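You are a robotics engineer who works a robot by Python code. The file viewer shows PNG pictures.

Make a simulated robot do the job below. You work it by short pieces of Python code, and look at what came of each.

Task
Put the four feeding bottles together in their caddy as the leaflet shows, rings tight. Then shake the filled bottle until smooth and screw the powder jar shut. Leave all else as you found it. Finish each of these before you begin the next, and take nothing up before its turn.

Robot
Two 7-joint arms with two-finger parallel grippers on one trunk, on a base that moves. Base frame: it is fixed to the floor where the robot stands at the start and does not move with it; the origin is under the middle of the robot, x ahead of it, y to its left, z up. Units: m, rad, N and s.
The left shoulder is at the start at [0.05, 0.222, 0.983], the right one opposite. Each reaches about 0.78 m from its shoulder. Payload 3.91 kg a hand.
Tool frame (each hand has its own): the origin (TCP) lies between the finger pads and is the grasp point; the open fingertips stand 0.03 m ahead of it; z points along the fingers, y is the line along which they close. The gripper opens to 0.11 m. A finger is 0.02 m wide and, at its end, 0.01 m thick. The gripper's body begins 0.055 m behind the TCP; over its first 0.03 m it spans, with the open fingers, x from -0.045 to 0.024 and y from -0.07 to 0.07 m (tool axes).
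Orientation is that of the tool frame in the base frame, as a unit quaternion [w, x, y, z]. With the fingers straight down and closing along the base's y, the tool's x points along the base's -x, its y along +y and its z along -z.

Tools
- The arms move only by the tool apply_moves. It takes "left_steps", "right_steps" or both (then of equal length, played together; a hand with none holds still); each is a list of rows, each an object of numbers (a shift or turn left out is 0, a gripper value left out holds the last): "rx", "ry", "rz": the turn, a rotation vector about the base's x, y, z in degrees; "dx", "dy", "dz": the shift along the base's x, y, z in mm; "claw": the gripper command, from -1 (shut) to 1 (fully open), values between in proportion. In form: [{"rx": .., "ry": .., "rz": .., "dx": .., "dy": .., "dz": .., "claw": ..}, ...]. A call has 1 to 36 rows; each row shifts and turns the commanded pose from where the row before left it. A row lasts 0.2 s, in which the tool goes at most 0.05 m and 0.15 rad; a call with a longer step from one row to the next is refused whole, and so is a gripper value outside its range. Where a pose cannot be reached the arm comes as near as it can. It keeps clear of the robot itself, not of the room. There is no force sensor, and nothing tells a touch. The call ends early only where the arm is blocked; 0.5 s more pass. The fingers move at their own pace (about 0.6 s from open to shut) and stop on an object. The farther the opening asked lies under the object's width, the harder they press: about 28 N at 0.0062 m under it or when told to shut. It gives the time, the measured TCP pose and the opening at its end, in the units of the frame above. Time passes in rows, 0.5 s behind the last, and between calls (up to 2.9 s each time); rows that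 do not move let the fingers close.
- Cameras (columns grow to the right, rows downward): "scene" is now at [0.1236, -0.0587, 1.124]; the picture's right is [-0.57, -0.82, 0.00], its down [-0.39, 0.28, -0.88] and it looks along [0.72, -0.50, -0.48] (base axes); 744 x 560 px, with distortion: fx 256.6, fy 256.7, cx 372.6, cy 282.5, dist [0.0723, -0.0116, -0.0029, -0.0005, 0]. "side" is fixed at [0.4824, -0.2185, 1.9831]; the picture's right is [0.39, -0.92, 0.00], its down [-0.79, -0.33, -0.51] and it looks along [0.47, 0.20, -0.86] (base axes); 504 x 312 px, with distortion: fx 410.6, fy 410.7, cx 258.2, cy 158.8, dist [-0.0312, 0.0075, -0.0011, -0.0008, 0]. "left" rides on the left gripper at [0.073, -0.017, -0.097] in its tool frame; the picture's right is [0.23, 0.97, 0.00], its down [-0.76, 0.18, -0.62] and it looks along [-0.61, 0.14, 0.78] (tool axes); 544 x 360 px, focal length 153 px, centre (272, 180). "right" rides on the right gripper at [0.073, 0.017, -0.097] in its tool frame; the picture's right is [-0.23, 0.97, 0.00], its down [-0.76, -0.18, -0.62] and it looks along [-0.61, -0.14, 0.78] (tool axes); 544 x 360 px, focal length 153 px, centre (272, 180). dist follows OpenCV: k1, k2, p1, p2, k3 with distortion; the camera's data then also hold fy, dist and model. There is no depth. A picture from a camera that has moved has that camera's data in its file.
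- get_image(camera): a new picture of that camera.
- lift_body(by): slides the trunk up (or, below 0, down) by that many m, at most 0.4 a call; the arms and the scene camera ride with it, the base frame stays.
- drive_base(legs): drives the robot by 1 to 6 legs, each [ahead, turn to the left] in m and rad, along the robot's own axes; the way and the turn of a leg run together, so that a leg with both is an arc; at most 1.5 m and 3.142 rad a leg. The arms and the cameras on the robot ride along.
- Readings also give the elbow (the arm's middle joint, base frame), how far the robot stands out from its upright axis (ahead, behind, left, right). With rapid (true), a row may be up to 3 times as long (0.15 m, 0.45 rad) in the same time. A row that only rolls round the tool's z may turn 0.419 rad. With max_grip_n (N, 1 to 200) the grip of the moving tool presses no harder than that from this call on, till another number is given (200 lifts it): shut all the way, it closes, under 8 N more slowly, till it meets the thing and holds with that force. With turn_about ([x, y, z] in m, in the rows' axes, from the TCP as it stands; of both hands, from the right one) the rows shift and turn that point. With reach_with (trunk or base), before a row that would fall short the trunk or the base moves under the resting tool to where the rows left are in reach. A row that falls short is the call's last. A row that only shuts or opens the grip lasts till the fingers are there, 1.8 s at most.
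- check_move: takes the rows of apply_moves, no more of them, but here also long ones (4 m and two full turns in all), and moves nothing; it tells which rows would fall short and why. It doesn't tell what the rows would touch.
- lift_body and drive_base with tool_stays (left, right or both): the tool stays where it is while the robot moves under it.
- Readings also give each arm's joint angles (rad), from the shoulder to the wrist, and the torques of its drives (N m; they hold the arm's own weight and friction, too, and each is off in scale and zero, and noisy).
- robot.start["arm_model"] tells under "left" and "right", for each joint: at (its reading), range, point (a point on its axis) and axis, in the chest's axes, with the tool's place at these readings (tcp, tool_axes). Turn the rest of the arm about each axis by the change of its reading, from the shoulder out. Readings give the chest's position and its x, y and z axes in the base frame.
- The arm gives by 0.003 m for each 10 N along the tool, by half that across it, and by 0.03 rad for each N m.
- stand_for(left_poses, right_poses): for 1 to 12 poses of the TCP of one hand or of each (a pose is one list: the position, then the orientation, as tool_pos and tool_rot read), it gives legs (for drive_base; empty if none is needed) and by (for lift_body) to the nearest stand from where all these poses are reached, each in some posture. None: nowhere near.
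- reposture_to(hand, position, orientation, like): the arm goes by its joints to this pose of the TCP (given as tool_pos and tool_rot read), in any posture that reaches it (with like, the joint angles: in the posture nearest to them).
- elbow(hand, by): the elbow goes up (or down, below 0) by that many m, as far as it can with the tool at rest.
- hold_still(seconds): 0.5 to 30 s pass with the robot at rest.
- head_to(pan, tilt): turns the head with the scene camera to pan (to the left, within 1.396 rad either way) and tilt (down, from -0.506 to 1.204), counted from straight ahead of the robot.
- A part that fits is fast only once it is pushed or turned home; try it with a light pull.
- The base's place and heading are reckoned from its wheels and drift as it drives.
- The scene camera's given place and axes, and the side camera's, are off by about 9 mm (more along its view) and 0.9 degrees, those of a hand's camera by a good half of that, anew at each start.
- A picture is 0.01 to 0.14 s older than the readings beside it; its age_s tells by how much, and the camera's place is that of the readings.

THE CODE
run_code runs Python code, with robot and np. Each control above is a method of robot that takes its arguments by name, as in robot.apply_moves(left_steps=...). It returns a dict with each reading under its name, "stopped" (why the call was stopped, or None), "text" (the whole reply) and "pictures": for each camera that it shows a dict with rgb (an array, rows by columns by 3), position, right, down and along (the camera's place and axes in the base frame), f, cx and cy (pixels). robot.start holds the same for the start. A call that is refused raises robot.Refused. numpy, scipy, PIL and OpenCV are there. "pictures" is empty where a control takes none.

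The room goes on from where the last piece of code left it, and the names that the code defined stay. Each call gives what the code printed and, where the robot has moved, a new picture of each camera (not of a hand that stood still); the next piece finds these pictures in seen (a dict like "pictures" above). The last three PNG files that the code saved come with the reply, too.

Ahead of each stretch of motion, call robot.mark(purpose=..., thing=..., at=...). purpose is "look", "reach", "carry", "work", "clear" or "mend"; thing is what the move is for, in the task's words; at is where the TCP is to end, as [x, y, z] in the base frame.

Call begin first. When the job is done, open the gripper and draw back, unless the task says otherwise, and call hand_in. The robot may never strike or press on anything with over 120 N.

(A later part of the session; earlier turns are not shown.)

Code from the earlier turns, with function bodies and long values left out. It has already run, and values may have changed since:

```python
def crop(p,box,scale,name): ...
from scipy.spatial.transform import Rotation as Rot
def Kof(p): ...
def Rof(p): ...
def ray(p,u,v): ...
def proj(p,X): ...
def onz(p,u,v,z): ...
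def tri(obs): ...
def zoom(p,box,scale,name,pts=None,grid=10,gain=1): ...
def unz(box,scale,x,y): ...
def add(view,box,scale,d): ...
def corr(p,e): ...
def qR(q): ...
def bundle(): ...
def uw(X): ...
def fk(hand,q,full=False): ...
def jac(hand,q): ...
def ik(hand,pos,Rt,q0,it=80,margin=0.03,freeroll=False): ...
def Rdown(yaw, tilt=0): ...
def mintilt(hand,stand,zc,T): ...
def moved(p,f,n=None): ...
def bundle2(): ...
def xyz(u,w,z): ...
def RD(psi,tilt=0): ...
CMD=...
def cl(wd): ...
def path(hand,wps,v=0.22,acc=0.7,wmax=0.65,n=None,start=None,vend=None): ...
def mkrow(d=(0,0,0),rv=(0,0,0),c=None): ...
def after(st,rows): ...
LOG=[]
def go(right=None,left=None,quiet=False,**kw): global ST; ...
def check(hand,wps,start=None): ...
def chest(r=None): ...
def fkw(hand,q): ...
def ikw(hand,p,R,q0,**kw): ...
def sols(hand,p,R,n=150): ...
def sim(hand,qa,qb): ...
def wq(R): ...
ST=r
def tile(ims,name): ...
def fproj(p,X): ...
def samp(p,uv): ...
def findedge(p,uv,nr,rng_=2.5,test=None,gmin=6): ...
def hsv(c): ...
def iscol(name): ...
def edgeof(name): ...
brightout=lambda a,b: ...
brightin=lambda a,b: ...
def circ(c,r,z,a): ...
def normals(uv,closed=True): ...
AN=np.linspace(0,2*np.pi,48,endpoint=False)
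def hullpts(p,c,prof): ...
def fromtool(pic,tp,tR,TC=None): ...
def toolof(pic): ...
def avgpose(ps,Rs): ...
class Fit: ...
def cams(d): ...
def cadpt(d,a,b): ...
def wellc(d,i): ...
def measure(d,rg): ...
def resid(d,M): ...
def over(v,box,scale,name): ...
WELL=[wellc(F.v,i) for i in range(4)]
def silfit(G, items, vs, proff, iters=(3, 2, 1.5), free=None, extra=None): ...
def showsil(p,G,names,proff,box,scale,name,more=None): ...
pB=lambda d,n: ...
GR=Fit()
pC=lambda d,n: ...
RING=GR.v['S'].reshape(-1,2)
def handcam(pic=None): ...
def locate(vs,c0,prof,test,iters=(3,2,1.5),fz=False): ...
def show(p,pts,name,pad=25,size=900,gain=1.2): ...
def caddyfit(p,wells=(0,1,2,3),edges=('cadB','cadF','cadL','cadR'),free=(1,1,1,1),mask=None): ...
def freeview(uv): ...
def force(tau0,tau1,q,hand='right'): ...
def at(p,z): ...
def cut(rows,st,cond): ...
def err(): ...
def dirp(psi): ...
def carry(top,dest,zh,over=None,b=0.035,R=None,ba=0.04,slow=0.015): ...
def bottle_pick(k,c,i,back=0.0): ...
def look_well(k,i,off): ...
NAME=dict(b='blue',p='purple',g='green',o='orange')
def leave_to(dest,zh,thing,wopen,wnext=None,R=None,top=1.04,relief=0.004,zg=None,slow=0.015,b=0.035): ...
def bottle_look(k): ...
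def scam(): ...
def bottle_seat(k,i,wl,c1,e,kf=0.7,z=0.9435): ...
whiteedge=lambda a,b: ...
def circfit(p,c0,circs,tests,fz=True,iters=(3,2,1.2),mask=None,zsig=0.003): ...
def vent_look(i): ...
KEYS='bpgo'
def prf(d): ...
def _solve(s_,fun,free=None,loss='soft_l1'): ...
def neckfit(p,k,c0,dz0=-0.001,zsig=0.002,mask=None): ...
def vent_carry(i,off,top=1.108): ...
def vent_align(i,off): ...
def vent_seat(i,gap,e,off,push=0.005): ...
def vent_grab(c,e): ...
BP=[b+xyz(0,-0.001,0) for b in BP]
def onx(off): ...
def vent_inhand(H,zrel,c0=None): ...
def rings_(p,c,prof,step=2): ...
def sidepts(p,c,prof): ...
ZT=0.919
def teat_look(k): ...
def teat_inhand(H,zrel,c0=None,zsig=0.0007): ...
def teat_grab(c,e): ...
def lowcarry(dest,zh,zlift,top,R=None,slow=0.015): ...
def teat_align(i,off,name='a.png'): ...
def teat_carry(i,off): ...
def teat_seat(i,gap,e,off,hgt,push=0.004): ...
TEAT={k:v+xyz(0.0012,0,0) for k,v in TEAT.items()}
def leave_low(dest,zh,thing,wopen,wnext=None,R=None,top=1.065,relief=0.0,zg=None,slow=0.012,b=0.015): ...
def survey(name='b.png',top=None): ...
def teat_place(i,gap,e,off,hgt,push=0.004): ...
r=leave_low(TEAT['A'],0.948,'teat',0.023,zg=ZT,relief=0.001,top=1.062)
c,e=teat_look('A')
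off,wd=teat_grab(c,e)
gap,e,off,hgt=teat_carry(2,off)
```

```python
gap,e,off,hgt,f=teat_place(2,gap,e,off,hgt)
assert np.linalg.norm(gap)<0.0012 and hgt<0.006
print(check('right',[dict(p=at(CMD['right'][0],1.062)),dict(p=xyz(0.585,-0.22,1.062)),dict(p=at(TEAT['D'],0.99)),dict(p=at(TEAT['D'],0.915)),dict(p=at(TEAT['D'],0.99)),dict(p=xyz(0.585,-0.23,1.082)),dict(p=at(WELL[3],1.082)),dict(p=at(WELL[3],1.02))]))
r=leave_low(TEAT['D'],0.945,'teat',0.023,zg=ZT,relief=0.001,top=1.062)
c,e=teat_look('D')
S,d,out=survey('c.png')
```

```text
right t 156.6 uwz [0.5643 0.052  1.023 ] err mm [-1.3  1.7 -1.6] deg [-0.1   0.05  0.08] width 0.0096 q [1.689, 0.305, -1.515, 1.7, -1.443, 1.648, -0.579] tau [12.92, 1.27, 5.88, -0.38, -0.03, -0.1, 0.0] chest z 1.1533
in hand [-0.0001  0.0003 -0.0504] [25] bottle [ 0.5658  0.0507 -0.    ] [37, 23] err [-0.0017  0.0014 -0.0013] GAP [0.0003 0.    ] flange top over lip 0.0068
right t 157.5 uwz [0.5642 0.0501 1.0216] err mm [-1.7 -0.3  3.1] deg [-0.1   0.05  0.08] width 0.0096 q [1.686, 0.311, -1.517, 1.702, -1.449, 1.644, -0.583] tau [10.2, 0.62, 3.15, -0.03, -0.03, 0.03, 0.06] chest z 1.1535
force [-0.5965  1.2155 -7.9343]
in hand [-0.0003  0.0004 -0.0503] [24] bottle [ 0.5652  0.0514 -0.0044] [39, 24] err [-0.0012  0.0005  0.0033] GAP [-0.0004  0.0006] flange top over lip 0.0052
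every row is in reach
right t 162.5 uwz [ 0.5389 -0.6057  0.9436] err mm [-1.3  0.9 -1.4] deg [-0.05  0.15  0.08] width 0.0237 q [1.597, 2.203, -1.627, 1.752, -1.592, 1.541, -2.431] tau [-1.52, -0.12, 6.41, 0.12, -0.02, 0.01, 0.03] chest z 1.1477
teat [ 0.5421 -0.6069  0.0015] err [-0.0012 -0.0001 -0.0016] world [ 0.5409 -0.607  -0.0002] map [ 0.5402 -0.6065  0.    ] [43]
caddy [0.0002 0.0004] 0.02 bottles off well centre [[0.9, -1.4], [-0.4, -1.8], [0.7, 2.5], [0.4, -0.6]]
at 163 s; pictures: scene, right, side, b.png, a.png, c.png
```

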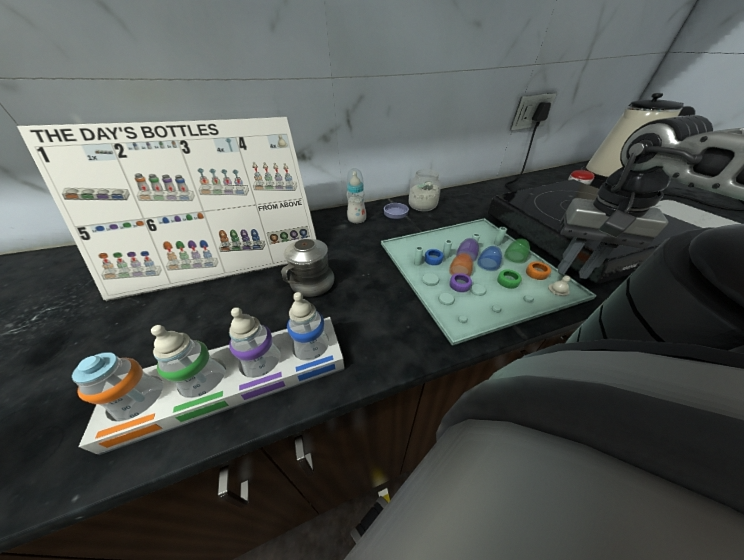

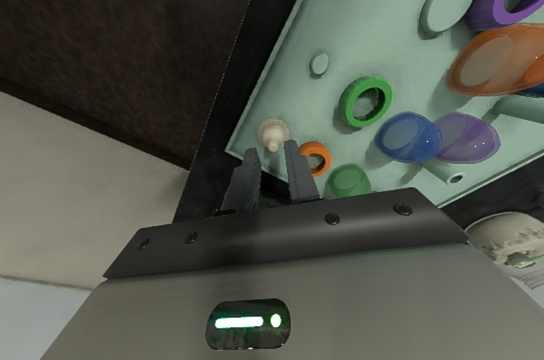

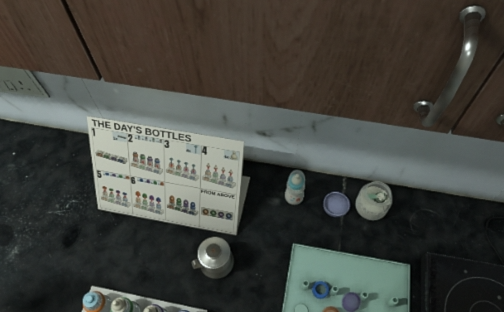

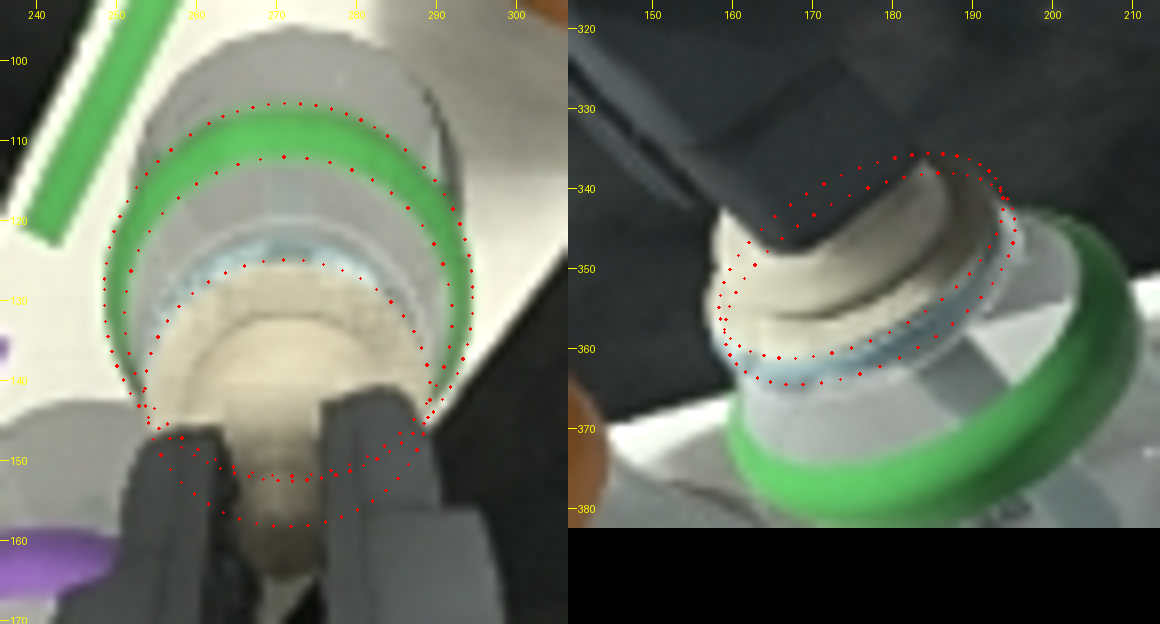

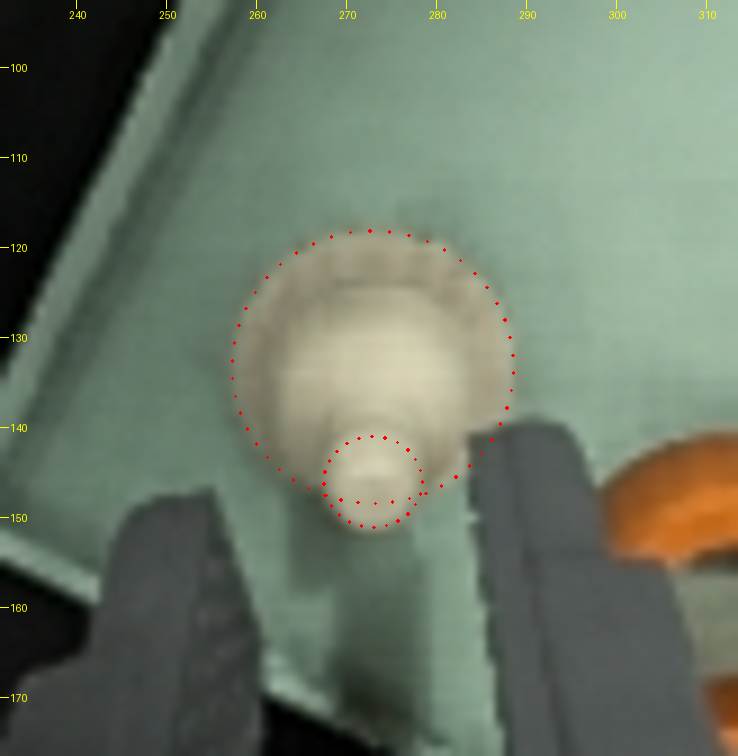

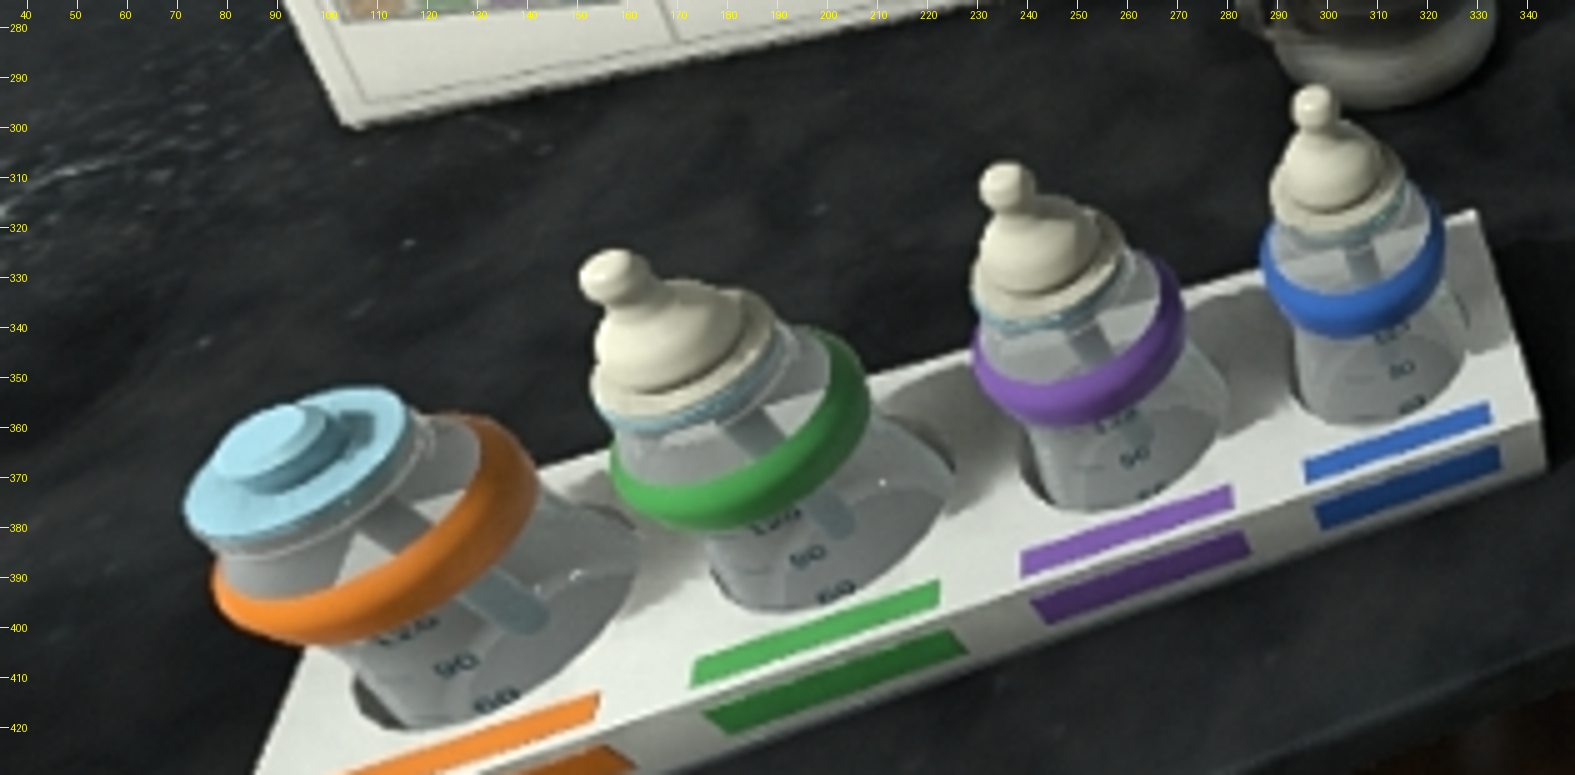

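```python
off,wd=teat_grab(c,e)
assert 0.007<wd<0.013 and np.linalg.norm(off[:2])<0.004
BP[3]=xyz(0.5663,0.1262,0)
gap,e,off,hgt=teat_carry(3,off)
```

```text
right t 164.0 uwz [ 0.5395 -0.6051  0.9174] err mm [-2.   1.9 -2.3] deg [-0.1   0.05  0.08] width 0.0098 q [1.595, 2.196, -1.709, 1.747, -1.606, 1.457, -2.426] tau [-1.21, 0.1, 5.91, 0.02, 0.05, 0.1, -0.04] chest z 1.1477
in hand [ 0.0012 -0.002  -0.0509] [23] err [-0.0017  0.0014 -0.0022]
right t 169.1 uwz [0.5633 0.1312 1.0352] err mm [-1.8  3.  -1.2] deg [-0.1   0.05  0.08] width 0.0096 q [1.731, 0.037, -1.515, 1.347, -1.426, 1.665, -0.66] tau [13.74, 1.96, 5.61, -0.54, -0.04, -0.07, 0.02] chest z 1.147
in hand [ 0.0011 -0.0015 -0.0506] [20] bottle [ 0.5674  0.1239 -0.0007] [44, 28] err [-0.0012  0.0019 -0.0006] GAP [ 0.0013 -0.0029] flange top over lip 0.0191
at 169 s; pictures: scene, right, side, a.png
```

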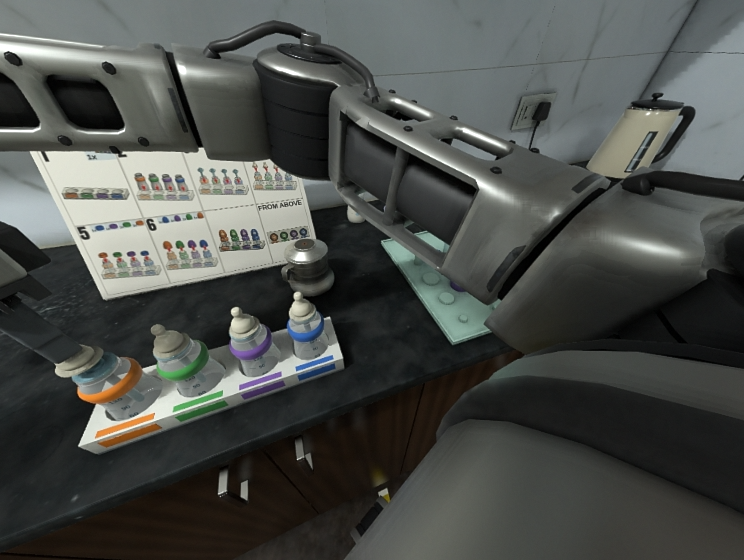

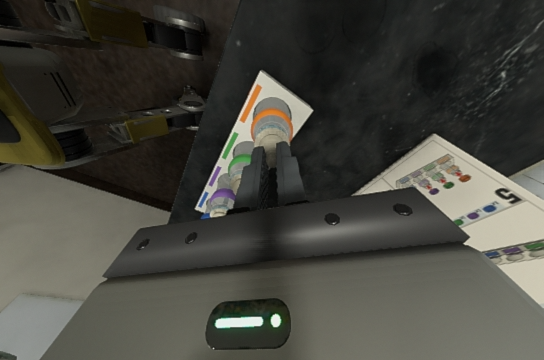

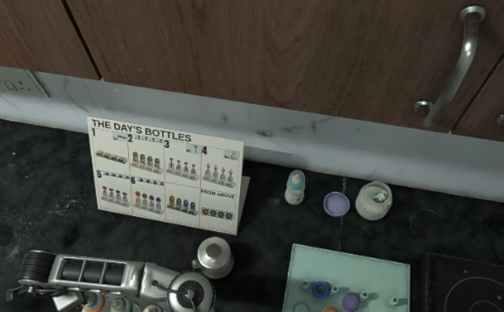

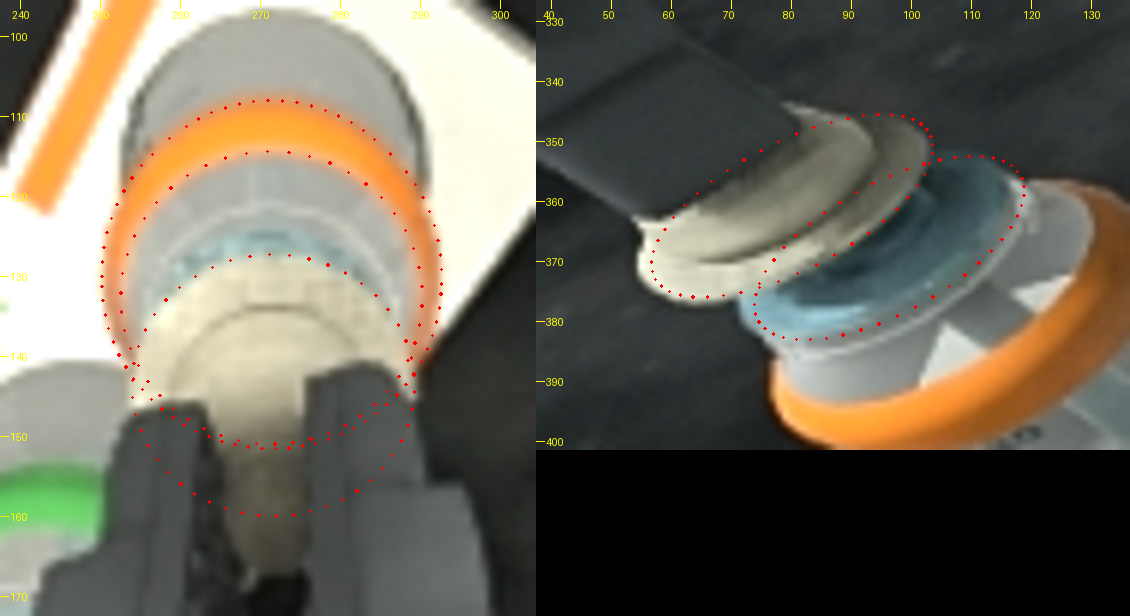

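```python
gap,e,off,hgt,f=teat_place(3,gap,e,off,hgt)
print(ST['left_joint angles'],uw(np.array(ST['left_tool_pos'])),uw(CMD['left'][0]))
```

```text
right t 169.9 uwz [0.5654 0.1275 1.023 ] err mm [-0.6  1.6 -1.9] deg [-0.1   0.05  0.08] width 0.0096 q [1.712, 0.051, -1.529, 1.37, -1.442, 1.648, -0.656] tau [13.97, 1.55, 6.01, -0.38, 0.02, -0.08, 0.01] chest z 1.147
in hand [ 0.0011 -0.0017 -0.0506] [21] bottle [ 0.5669  0.1254 -0.0003] [46, 30] err [-0.0006  0.0008 -0.0013] GAP [-0.0001  0.0012] flange top over lip 0.0071
right t 170.8 uwz [0.5638 0.1281 1.0203] err mm [-2.   1.1  1.8] deg [ 0.15 -0.21 -0.03] width 0.0096 q [1.707, 0.051, -1.534, 1.374, -1.45, 1.639, -0.649] tau [10.94, 0.83, 3.57, 0.05, 0.4, -0.06, 0.01] chest z 1.1472
force [-0.6824  0.6568 -7.5346]
in hand [ 0.0017 -0.0014 -0.0506] [19] bottle [ 0.5674  0.1258 -0.004 ] [46, 29] err [-0.0012  0.0006  0.0025] GAP [-0.0001  0.0002] flange top over lip 0.0044
[2.238, 0.997, -1.899, 1.403, -1.26, 1.864, -2.747] [0.466  0.4291 1.1513] [0.47 0.43 1.15]
at 171 s; pictures: scene, right, side, b.png
```

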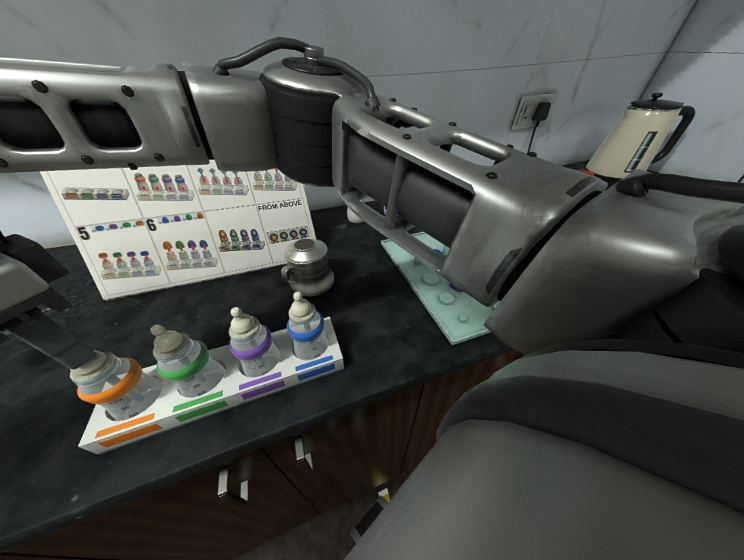

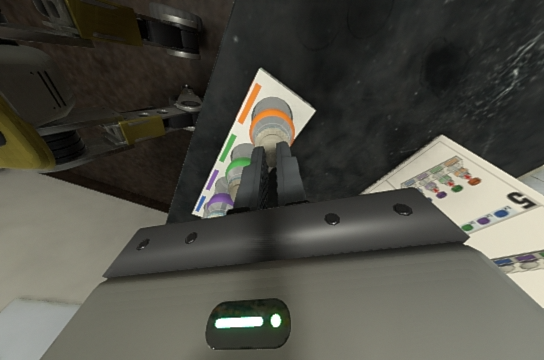

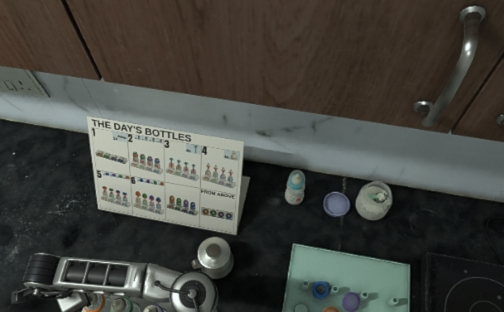

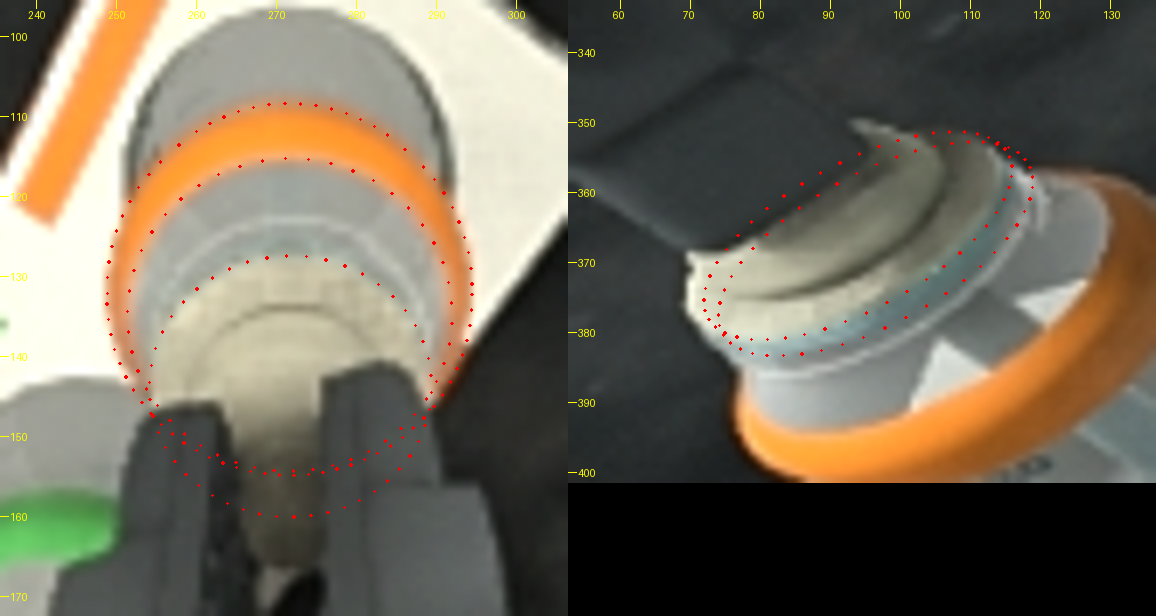

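```python
def RH(psi,al=0): return RD(psi,90-al)*Rot.from_euler('z',180,degrees=True)
def holdp(i,psi,al,back=0.0,z=0.917,ahead=0.015):
    R=RH(psi,al);return at(BP[i],z)-R.apply([0,0,1])*(ahead+back)
CP,CR=chest()
for psi,al in ((0,0),(0,10),(-15,5),(-25,5)):
    for i in range(4):
        R=RH(psi,al)
        print(psi,al,i,check('left',[dict(p=xyz(0.47,0.40,1.08),R=RD(0,45)*Rot.from_euler('z',90,degrees=True)),dict(p=xyz(0.50,0.33,0.96),R=R),dict(p=holdp(3,psi,al,0.05)),dict(p=holdp(i,psi,al,0.05)),dict(p=holdp(i,psi,al))])[:230])
```

```text
0 0 0 left hand would fall short: row 1, 2, 3, 4, 5 (row 1: joint 7 at its end (1 is at the shoulder); short by 0.059 m and 1.606 rad; another posture of the arm reaches the last pose; with reach_with the robot looks for a place from wh
0 0 1 left hand would fall short: row 1, 2, 3, 4, 5 (row 1: joint 7 at its end (1 is at the shoulder); short by 0.059 m and 1.606 rad; another posture of the arm reaches the last pose; with reach_with the robot looks for a place from wh
0 0 2 left hand would fall short: row 1, 2, 3, 4, 5 (row 1: joint 7 at its end (1 is at the shoulder); short by 0.059 m and 1.606 rad; another posture of the arm reaches the last pose; with reach_with the robot looks for a place from wh
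0 0 3 left hand would fall short: row 1, 2, 3, 4, 5 (row 1: joint 7 at its end (1 is at the shoulder); short by 0.059 m and 1.606 rad; another posture of the arm reaches the last pose; with reach_with the robot looks for a place from wh
0 10 0 left hand would fall short: row 1, 2, 3, 4, 5 (row 1: joint 7 at its end (1 is at the shoulder); short by 0.059 m and 1.606 rad; another posture of the arm reaches the last pose; with reach_with the robot looks for a place from wh
0 10 1 left hand would fall short: row 1, 2, 3, 4, 5 (row 1: joint 7 at its end (1 is at the shoulder); short by 0.059 m and 1.606 rad; another posture of the arm reaches the last pose; with reach_with the robot looks for a place from wh
0 10 2 left hand would fall short: row 1, 2, 3, 4, 5 (row 1: joint 7 at its end (1 is at the shoulder); short by 0.059 m and 1.606 rad; another posture of the arm reaches the last pose; with reach_with the robot looks for a place from wh
0 10 3 left hand would fall short: row 1, 2, 3, 4, 5 (row 1: joint 7 at its end (1 is at the shoulder); short by 0.059 m and 1.606 rad; another posture of the arm reaches the last pose; with reach_with the robot looks for a place from wh
-15 5 0 left hand would fall short: row 1, 2, 3, 4, 5 (row 1: joint 7 at its end (1 is at the shoulder); short by 0.059 m and 1.606 rad; another posture of the arm reaches the last pose; with reach_with the robot looks for a place from wh
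-15 5 1 left hand would fall short: row 1, 2, 3, 4, 5 (row 1: joint 7 at its end (1 is at the shoulder); short by 0.059 m and 1.606 rad; another posture of the arm reaches the last pose; with reach_with the robot looks for a place from wh
-15 5 2 left hand would fall short: row 1, 2, 3, 4, 5 (row 1: joint 7 at its end (1 is at the shoulder); short by 0.059 m and 1.606 rad; another posture of the arm reaches the last pose; with reach_with the robot looks for a place from wh
-15 5 3 left hand would fall short: row 1, 2, 3, 4, 5 (row 1: joint 7 at its end (1 is at the shoulder); short by 0.059 m and 1.606 rad; another posture of the arm reaches the last pose; with reach_with the robot looks for a place from wh
-25 5 0 left hand would fall short: row 1, 2, 3, 4, 5 (row 1: joint 7 at its end (1 is at the shoulder); short by 0.059 m and 1.606 rad; another posture of the arm reaches the last pose; with reach_with the robot looks for a place from wh
-25 5 1 left hand would fall short: row 1, 2, 3, 4, 5 (row 1: joint 7 at its end (1 is at the shoulder); short by 0.059 m and 1.606 rad; another posture of the arm reaches the last pose; with reach_with the robot looks for a place from wh
-25 5 2 left hand would fall short: row 1, 2, 3, 4, 5 (row 1: joint 7 at its end (1 is at the shoulder); short by 0.059 m and 1.606 rad; another posture of the arm reaches the last pose; with reach_with the robot looks for a place from wh
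-25 5 3 left hand would fall short: row 1, 2, 3, 4, 5 (row 1: joint 7 at its end (1 is at the shoulder); short by 0.059 m and 1.606 rad; another posture of the arm reaches the last pose; with reach_with the robot looks for a place from wh
at 171 s; pictures: scene, side
```

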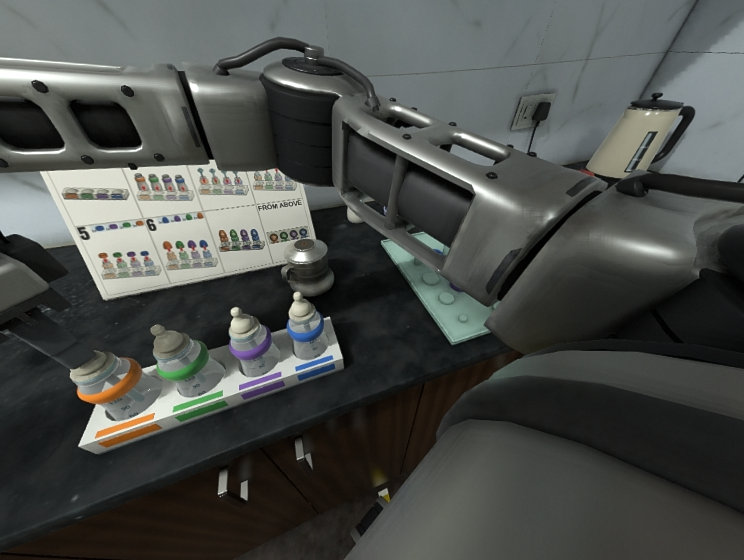

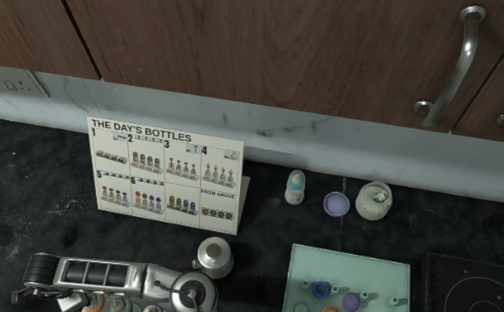

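```python
RNG={k[1]:at(GR.v[k],0)+xyz(0.0008,0,0) for k in ('rb','rg','ro','rp')}
ZR=0.899
r=leave_low(RNG['o'],0.928,'orange ring',0.023,wnext=0.056,zg=ZR,relief=0.002,top=1.064)
def ringfit(p,k,c0,dz0=0,zsig=0.001,mask=None,hole=True):
    G=Fit();G.add('o',np.array(c0)[:2]);G.add('dz',[dz0],[zsig]);f=iscol(k)
    for rg in (3.5,2,1.3):
        idx,a,uv=hullpts(p,G.v['o'],RING+[0,G.v['dz'][0]]);nr=normals(uv);q,ok=findedge(p,uv,nr,rg,edgeof(k))
        uv2=fproj(p,circ(G.v['o'],0.0141,0.883+G.v['dz'][0],AN));n2=normals(uv2);q2,ok2=findedge(p,uv2,n2,rg,lambda a,b:f(b)&((b.sum(-1)>a.sum(-1)+20)|~f(a)))
        if not hole: ok2[:]=False
        if mask is not None: ok&=mask(uv);ok2&=mask(uv2)
        pr=RING[idx[ok]];a=a[ok]
        G.solve(lambda d:[((fproj(p,np.c_[d['o'][0]+pr[:,0]*np.cos(a),d['o'][1]+pr[:,0]*np.sin(a),pr[:,1]+d['dz'][0]])-q[ok])*nr[ok]).sum(1)/0.35,((fproj(p,circ(d['o'],0.0141,0.883+d['dz'][0],AN[ok2]))-q2[ok2])*n2[ok2]).sum(1)/0.35],loss='cauchy')
    return np.r_[G.v['o'],G.v['dz']],[uv,uv2],(int(ok.sum()),int(ok2.sum()))
def ring_look(k):
    H=handcam();e=err()
    c,pts,n=ringfit(H,k,RNG[k]-e,-e[2]);print('ring',uw(c),'err',uw(e),'world',uw(c+e),'map',uw(RNG[k]),n)
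    show(H,pts,'a.png',pad=25,size=700);return c,e
c,e=ring_look('o')
S,d,out=survey('c.png')
def lpath0(R): return [dict(p=xyz(0.47,0.40,1.08),R=RD(0,45)*Rot.from_euler('z',-90,degrees=True)),dict(p=xyz(0.50,0.33,0.96),R=R)]
for psi,al in ((0,0),(0,10),(-15,5),(-25,5)):
    for i in range(4):
        R=RH(psi,al)
        print(psi,al,i,check('left',lpath0(R)+[dict(p=holdp(3,psi,al,0.05)),dict(p=holdp(i,psi,al,0.05)),dict(p=holdp(i,psi,al))])[:190])
```

```text
right t 175.9 uwz [ 0.5945 -0.6053  0.9271] err mm [-1.9  2.5 -0.9] deg [ 0.1  -0.05  0.08] width 0.0556 q [1.613, 2.016, -1.682, 1.587, -1.587, 1.497, -2.412] tau [0.6, -0.02, 6.37, 0.26, 0.01, 0.08, 0.01] chest z 1.1446
ring [ 0.5982 -0.609   0.0023] err [-0.0017  0.0028 -0.0012] world [ 0.5966 -0.6062  0.0012] map [ 0.5964 -0.6078  0.    ] (76, 48)
caddy [0.0001 0.0004] 0.0 bottles off well centre [[0.9, -1.3], [-0.5, -1.7], [0.6, 2.5], [0.4, -0.4]]
0 0 0 left hand would fall short: row 2, 3, 4, 5 (row 2: joint 3 at its end (1 is at the shoulder); short by 0.048 m and 0.593 rad; another posture of the arm reaches the last pose; with reach_wit
0 0 1 left hand would fall short: row 2, 3, 4, 5 (row 2: joint 3 at its end (1 is at the shoulder); short by 0.048 m and 0.593 rad; another posture of the arm reaches the last pose; with reach_wit
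0 0 2 left hand would fall short: row 2, 3, 4, 5 (row 2: joint 3 at its end (1 is at the shoulder); short by 0.048 m and 0.593 rad; another posture of the arm reaches the last pose; with reach_wit
0 0 3 left hand would fall short: row 2, 3, 4, 5 (row 2: joint 3 at its end (1 is at the shoulder); short by 0.048 m and 0.593 rad; another posture of the arm reaches the last pose; with reach_wit
0 10 0 left hand would fall short: row 2, 3, 4, 5 (row 2: joint 3, 5 at its end (1 is at the shoulder); short by 0.038 m and 0.419 rad; another posture of the arm reaches the last pose; with reach_
0 10 1 left hand would fall short: row 2, 3, 4, 5 (row 2: joint 3, 5 at its end (1 is at the shoulder); short by 0.038 m and 0.419 rad; another posture of the arm reaches the last pose; with reach_
0 10 2 left hand would fall short: row 2, 3, 4, 5 (row 2: joint 3, 5 at its end (1 is at the shoulder); short by 0.038 m and 0.419 rad; another posture of the arm reaches the last pose; with reach_
0 10 3 left hand would fall short: row 2, 3, 4, 5 (row 2: joint 3, 5 at its end (1 is at the shoulder); short by 0.038 m and 0.419 rad; another posture of the arm reaches the last pose; with reach_
-15 5 0 left hand would fall short: row 2, 4 (row 2: joint 7 at its end (1 is at the shoulder); short by 0.017 m and 0.175 rad; another posture of the arm reaches the last pose; with reach_with the 
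-15 5 1 left hand would fall short: row 2, 4 (row 2: joint 7 at its end (1 is at the shoulder); short by 0.017 m and 0.175 rad; another posture of the arm reaches the last pose; with reach_with the 
-15 5 2 left hand would fall short: row 2 (row 2: joint 7 at its end (1 is at the shoulder); short by 0.017 m and 0.175 rad; another posture of the arm reaches the last pose; with reach_with the rob
-15 5 3 left hand would fall short: row 2 (row 2: joint 7 at its end (1 is at the shoulder); short by 0.017 m and 0.175 rad; another posture of the arm reaches the last pose; with reach_with the rob
-25 5 0 left hand would fall short: row 4 (row 4: the arm would meet the robot's body; short by 0.033 m and 0.0 rad; another posture of the arm reaches the last pose; with reach_with the robot looks
-25 5 1 every row is in reach
-25 5 2 every row is in reach
-25 5 3 every row is in reach
at 176 s; pictures: scene, right, side, a.png, c.png
```

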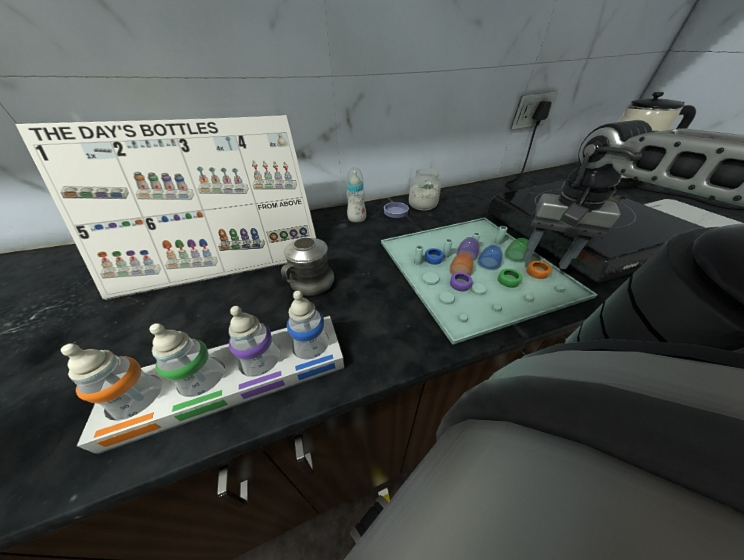

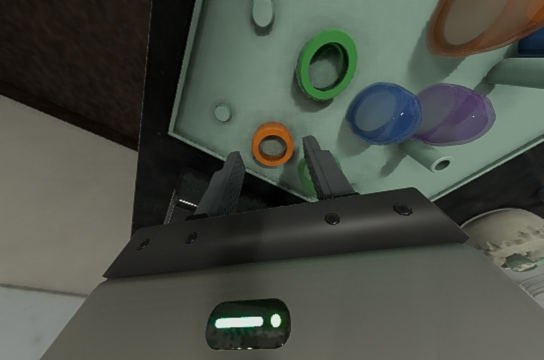

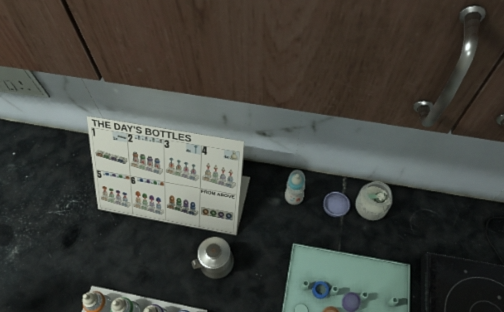

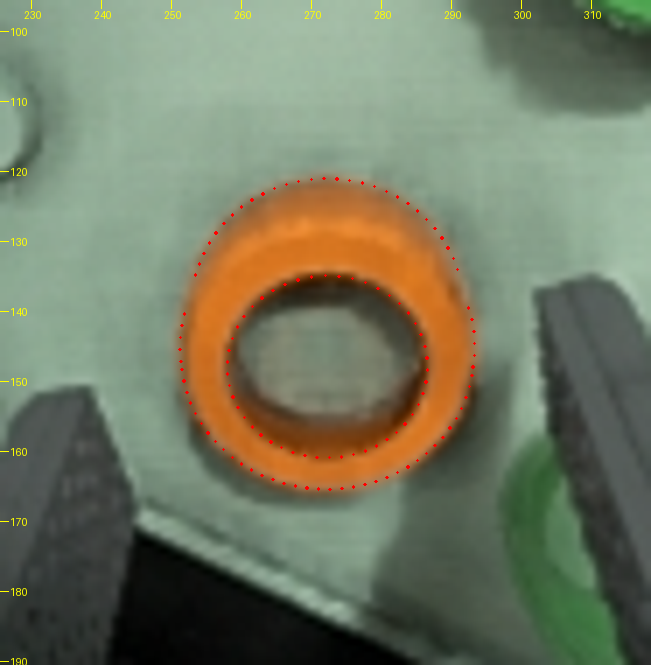

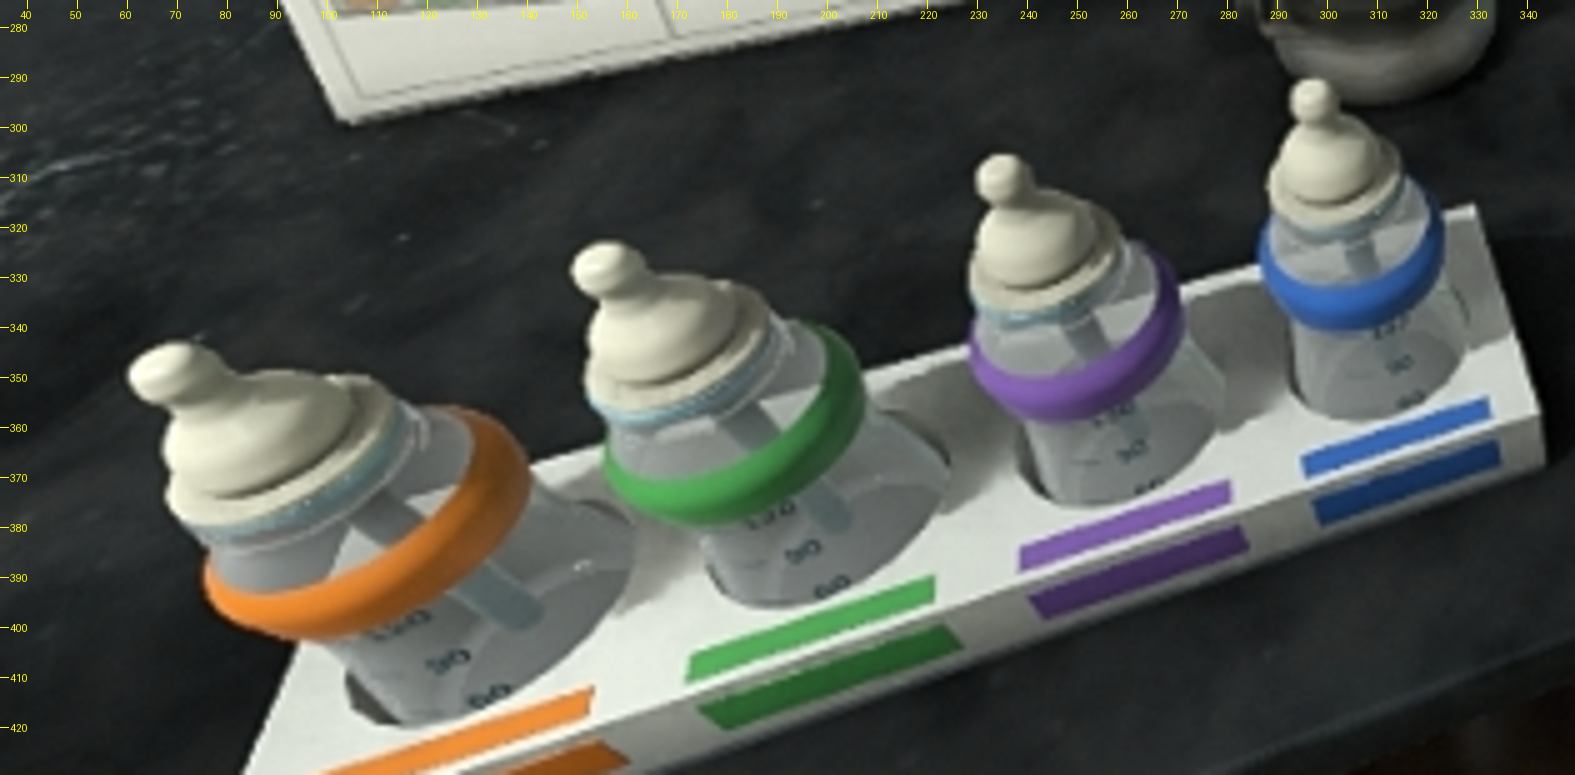

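```python
CP,CR=chest();qL=np.array(ST['left_joint angles'])
for i in (3,0):
    print('bottle',i)
    for q in sorted(sols('left',holdp(i,-12,5),RH(-12,5),n=120),key=lambda q:q[0]):
        pts=fkw('left',q)[2];print(np.round(q,2),'elbow',uw(pts[3]),'chest',np.round(CR.T@(pts[3]-CP),2))
def track(hand,q,wps,n=25):
    p,R,_=fkw(hand,q);R=Rot.from_matrix(R);out=[]
    for w in wps:
        p2,R2=np.array(w.get('p',p)),w.get('R',R);rv=(R2*R.inv()).as_rotvec();em=0
        for t in np.linspace(0,1,n)[1:]:
            q,e,_=ikw(hand,p+(p2-p)*t,Rot.from_rotvec(rv*t)*R,q,it=30);em=max(em,e)
        out.append((np.round(q,2),round(em,4),uw(fkw(hand,q)[2][3])));p,R=p2,R2
    return out
for via in ([dict(p=xyz(0.47,0.40,1.08),R=RD(0,45)*Rot.from_euler('z',-90,degrees=True)),dict(p=xyz(0.50,0.33,0.96),R=RH(-25,5))],
            [dict(p=xyz(0.46,0.37,1.05),R=RD(-50,45)*Rot.from_euler('z',-100,degrees=True)),dict(p=xyz(0.47,0.22,0.95),R=RH(-35,10))]):
    wp=via+[dict(p=holdp(3,-12,5,0.05),R=RH(-12,5)),dict(p=holdp(3,-12,5)),dict(p=holdp(3,-12,5,0.045)),dict(p=holdp(0,-12,5,0.045)),dict(p=holdp(0,-12,5))]
    for o_ in track('left',qL,wp): print(o_)
    print(check('left',wp))
```

```text
bottle 3
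[-0.3  -0.37 -0.01  2.18  0.83 -0.87  2.02] elbow [0.1281 0.0178 0.8737] chest [-0.01  0.11 -0.27]
[-0.3  -0.37 -0.01  2.19 -2.31  0.87 -1.12] elbow [0.1278 0.0184 0.8734] chest [-0.01  0.11 -0.27]
[-0.27 -0.06 -0.18  2.19  0.74 -0.64  2.36] elbow [0.0982 0.1004 0.8531] chest [-0.01  0.2  -0.29]
[-0.25  0.04 -0.23  2.19 -2.46  0.57 -0.65] elbow [0.093  0.1291 0.8514] chest [-0.    0.23 -0.29]
[-0.17  0.29 -0.39  2.19  0.39 -0.43  2.97] elbow [0.0902 0.2015 0.858 ] chest [ 0.02  0.3  -0.29]
[-0.15  0.33 -0.42  2.19 -2.83  0.41 -0.06] elbow [0.0914 0.2151 0.861 ] chest [ 0.03  0.31 -0.28]
[-0.11  0.41 -0.49  2.18  0.14 -0.39 -2.96] elbow [0.0949 0.2401 0.868 ] chest [ 0.04  0.33 -0.28]
[ 0.05  0.61 -0.7   2.19  2.82  0.42  0.81] elbow [0.1128 0.3004 0.8947] chest [ 0.08  0.38 -0.25]
[ 0.08  0.64 -0.73  2.18 -0.38 -0.43 -2.25] elbow [0.1165 0.3086 0.8996] chest [ 0.08  0.39 -0.24]
[ 0.22  0.74 -0.91  2.18 -0.58 -0.5  -1.95] elbow [0.1345 0.34   0.9226] chest [ 0.11  0.41 -0.22]
[ 0.57  0.86 -1.32  2.19  2.37  0.68  1.59] elbow [0.1766 0.3828 0.9724] chest [ 0.17  0.44 -0.17]
[ 0.58  0.87 -1.32  2.18 -0.78 -0.69 -1.55] elbow [0.1775 0.3834 0.9734] chest [ 0.17  0.44 -0.17]
[ 1.03  0.86 -1.83  2.18 -0.84 -0.9  -1.25] elbow [0.2317 0.4044 1.033 ] chest [ 0.23  0.44 -0.11]
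[ 1.36  0.75 -2.22  2.19  2.32  1.1   2.1 ] elbow [0.2827 0.4    1.0859] chest [ 0.27  0.41 -0.06]
[ 1.55  0.61 -2.45  2.18 -0.78 -1.25 -0.88] elbow [0.3219 0.3817 1.1246] chest [ 0.3   0.38 -0.02]
bottle 0
[-0.46 -0.34 -0.78  1.94 -0.39 -0.3   2.97] elbow [ 0.0869 -0.0045  0.8913] chest [-0.06  0.11 -0.25]
[-0.45 -0.34 -0.78  1.94  2.73  0.3  -0.15] elbow [ 0.0874 -0.0029  0.8902] chest [-0.06  0.11 -0.25]
[-0.3  -0.21 -0.88  1.94 -0.73 -0.41 -2.81] elbow [0.1057 0.0423 0.8662] chest [-0.02  0.15 -0.28]
[-0.3  -0.21 -0.88  1.94  2.41  0.42  0.33] elbow [0.106  0.0429 0.8659] chest [-0.02  0.15 -0.28]
[-0.1  -0.06 -1.04  1.94 -0.88 -0.6  -2.44] elbow [0.1427 0.1005 0.8491] chest [ 0.03  0.19 -0.3 ]
[-0.03 -0.03 -1.09  1.94  2.24  0.67  0.78] elbow [0.1569 0.1179 0.8474] chest [ 0.05  0.2  -0.3 ]
[ 0.27  0.09 -1.33  1.94 -0.88 -0.92 -2.07] elbow [0.2222 0.1779 0.8584] chest [ 0.13  0.23 -0.29]
[ 0.54  0.12 -1.55  1.94 -0.81 -1.14 -1.85] elbow [0.2831 0.2126 0.8892] chest [ 0.2   0.24 -0.26]
[ 0.58  0.12 -1.59  1.94  2.35  1.17  1.32] elbow [0.2931 0.2165 0.8959] chest [ 0.21  0.24 -0.25]
[ 0.89  0.08 -1.85  1.94 -0.66 -1.38 -1.57] elbow [0.3582 0.2281 0.9531] chest [ 0.28  0.23 -0.19]
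[ 1.1  -0.   -2.02  1.94  2.61  1.51  1.76] elbow [0.3967 0.2192 1.002 ] chest [ 0.31  0.2  -0.14]
[ 1.16 -0.03 -2.06  1.94 -0.49 -1.54 -1.32] elbow [0.4066 0.2138 1.0177] chest [ 0.32  0.19 -0.13]
[ 1.52 -0.3  -2.33  1.94 -0.16 -1.69 -0.88] elbow [0.4436 0.1498 1.1179] chest [ 0.33  0.12 -0.03]
(array([ 2.17,  1.57, -1.91,  2.09, -1.58,  1.01, -1.39]), np.float64(0.0), array([0.0555, 0.4251, 1.1494]))
(array([ 1.68,  1.44, -2.29,  1.93,  0.83,  0.54, -2.72]), np.float64(0.0001), array([0.0897, 0.4338, 1.1371]))
(array([-0.29,  0.51, -0.4 ,  2.32,  0.16, -0.34, -2.97]), np.float64(0.0002), array([0.0425, 0.2478, 0.8863]))
(array([-0.11,  0.41, -0.49,  2.18,  0.14, -0.39, -2.97]), np.float64(0.0), array([0.0948, 0.2394, 0.8678]))
(array([-0.27,  0.5 , -0.42,  2.31,  0.14, -0.35, -2.96]), np.float64(0.0), array([0.0481, 0.2484, 0.8843]))
(array([-0.49, -0.17, -0.88,  2.08, -0.67, -0.35, -2.97]), np.float64(0.0), array([0.0527, 0.0338, 0.8827]))
(array([-0.36, -0.26, -0.84,  1.94, -0.64, -0.37, -2.97]), np.float64(0.0), array([0.0977, 0.025 , 0.8743]))
left hand would fall short: row 3 (row 3: joint 7 at its end (1 is at the shoulder); short by 0.155 m and 0.192 rad; another posture of the arm reaches the last pose; with reach_with the robot looks for a place from which the rows are in reach)
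(array([ 1.98,  1.45, -1.89,  1.76, -0.85,  1.2 , -2.44]), np.float64(0.0002), array([0.0886, 0.4333, 1.1608]))
(array([ 1.34,  1.44, -1.98,  2.21,  0.79,  0.32, -2.84]), np.float64(0.0001), array([0.0879, 0.4329, 1.124 ]))
(array([-0.29,  0.51, -0.4 ,  2.32,  0.16, -0.34, -2.97]), np.float64(0.0002), array([0.0425, 0.2479, 0.8863]))
(array([-0.11,  0.41, -0.49,  2.18,  0.14, -0.39, -2.97]), np.float64(0.0), array([0.0948, 0.2394, 0.8678]))
(array([-0.27,  0.5 , -0.42,  2.31,  0.14, -0.35, -2.96]), np.float64(0.0), array([0.0481, 0.2484, 0.8843]))
(array([-0.49, -0.17, -0.88,  2.08, -0.67, -0.35, -2.97]), np.float64(0.0), array([0.0527, 0.0338, 0.8827]))
(array([-0.36, -0.26, -0.84,  1.94, -0.64, -0.37, -2.97]), np.float64(0.0), array([0.0977, 0.025 , 0.8743]))
left hand would fall short: row 3, 6 (row 3: joint 7 at its end (1 is at the shoulder); short by 0.084 m and 0.384 rad; another posture of the arm reaches the last pose; with reach_with the robot looks for a place from which the rows are in reach)
at 176 s; pictures: scene, side
```

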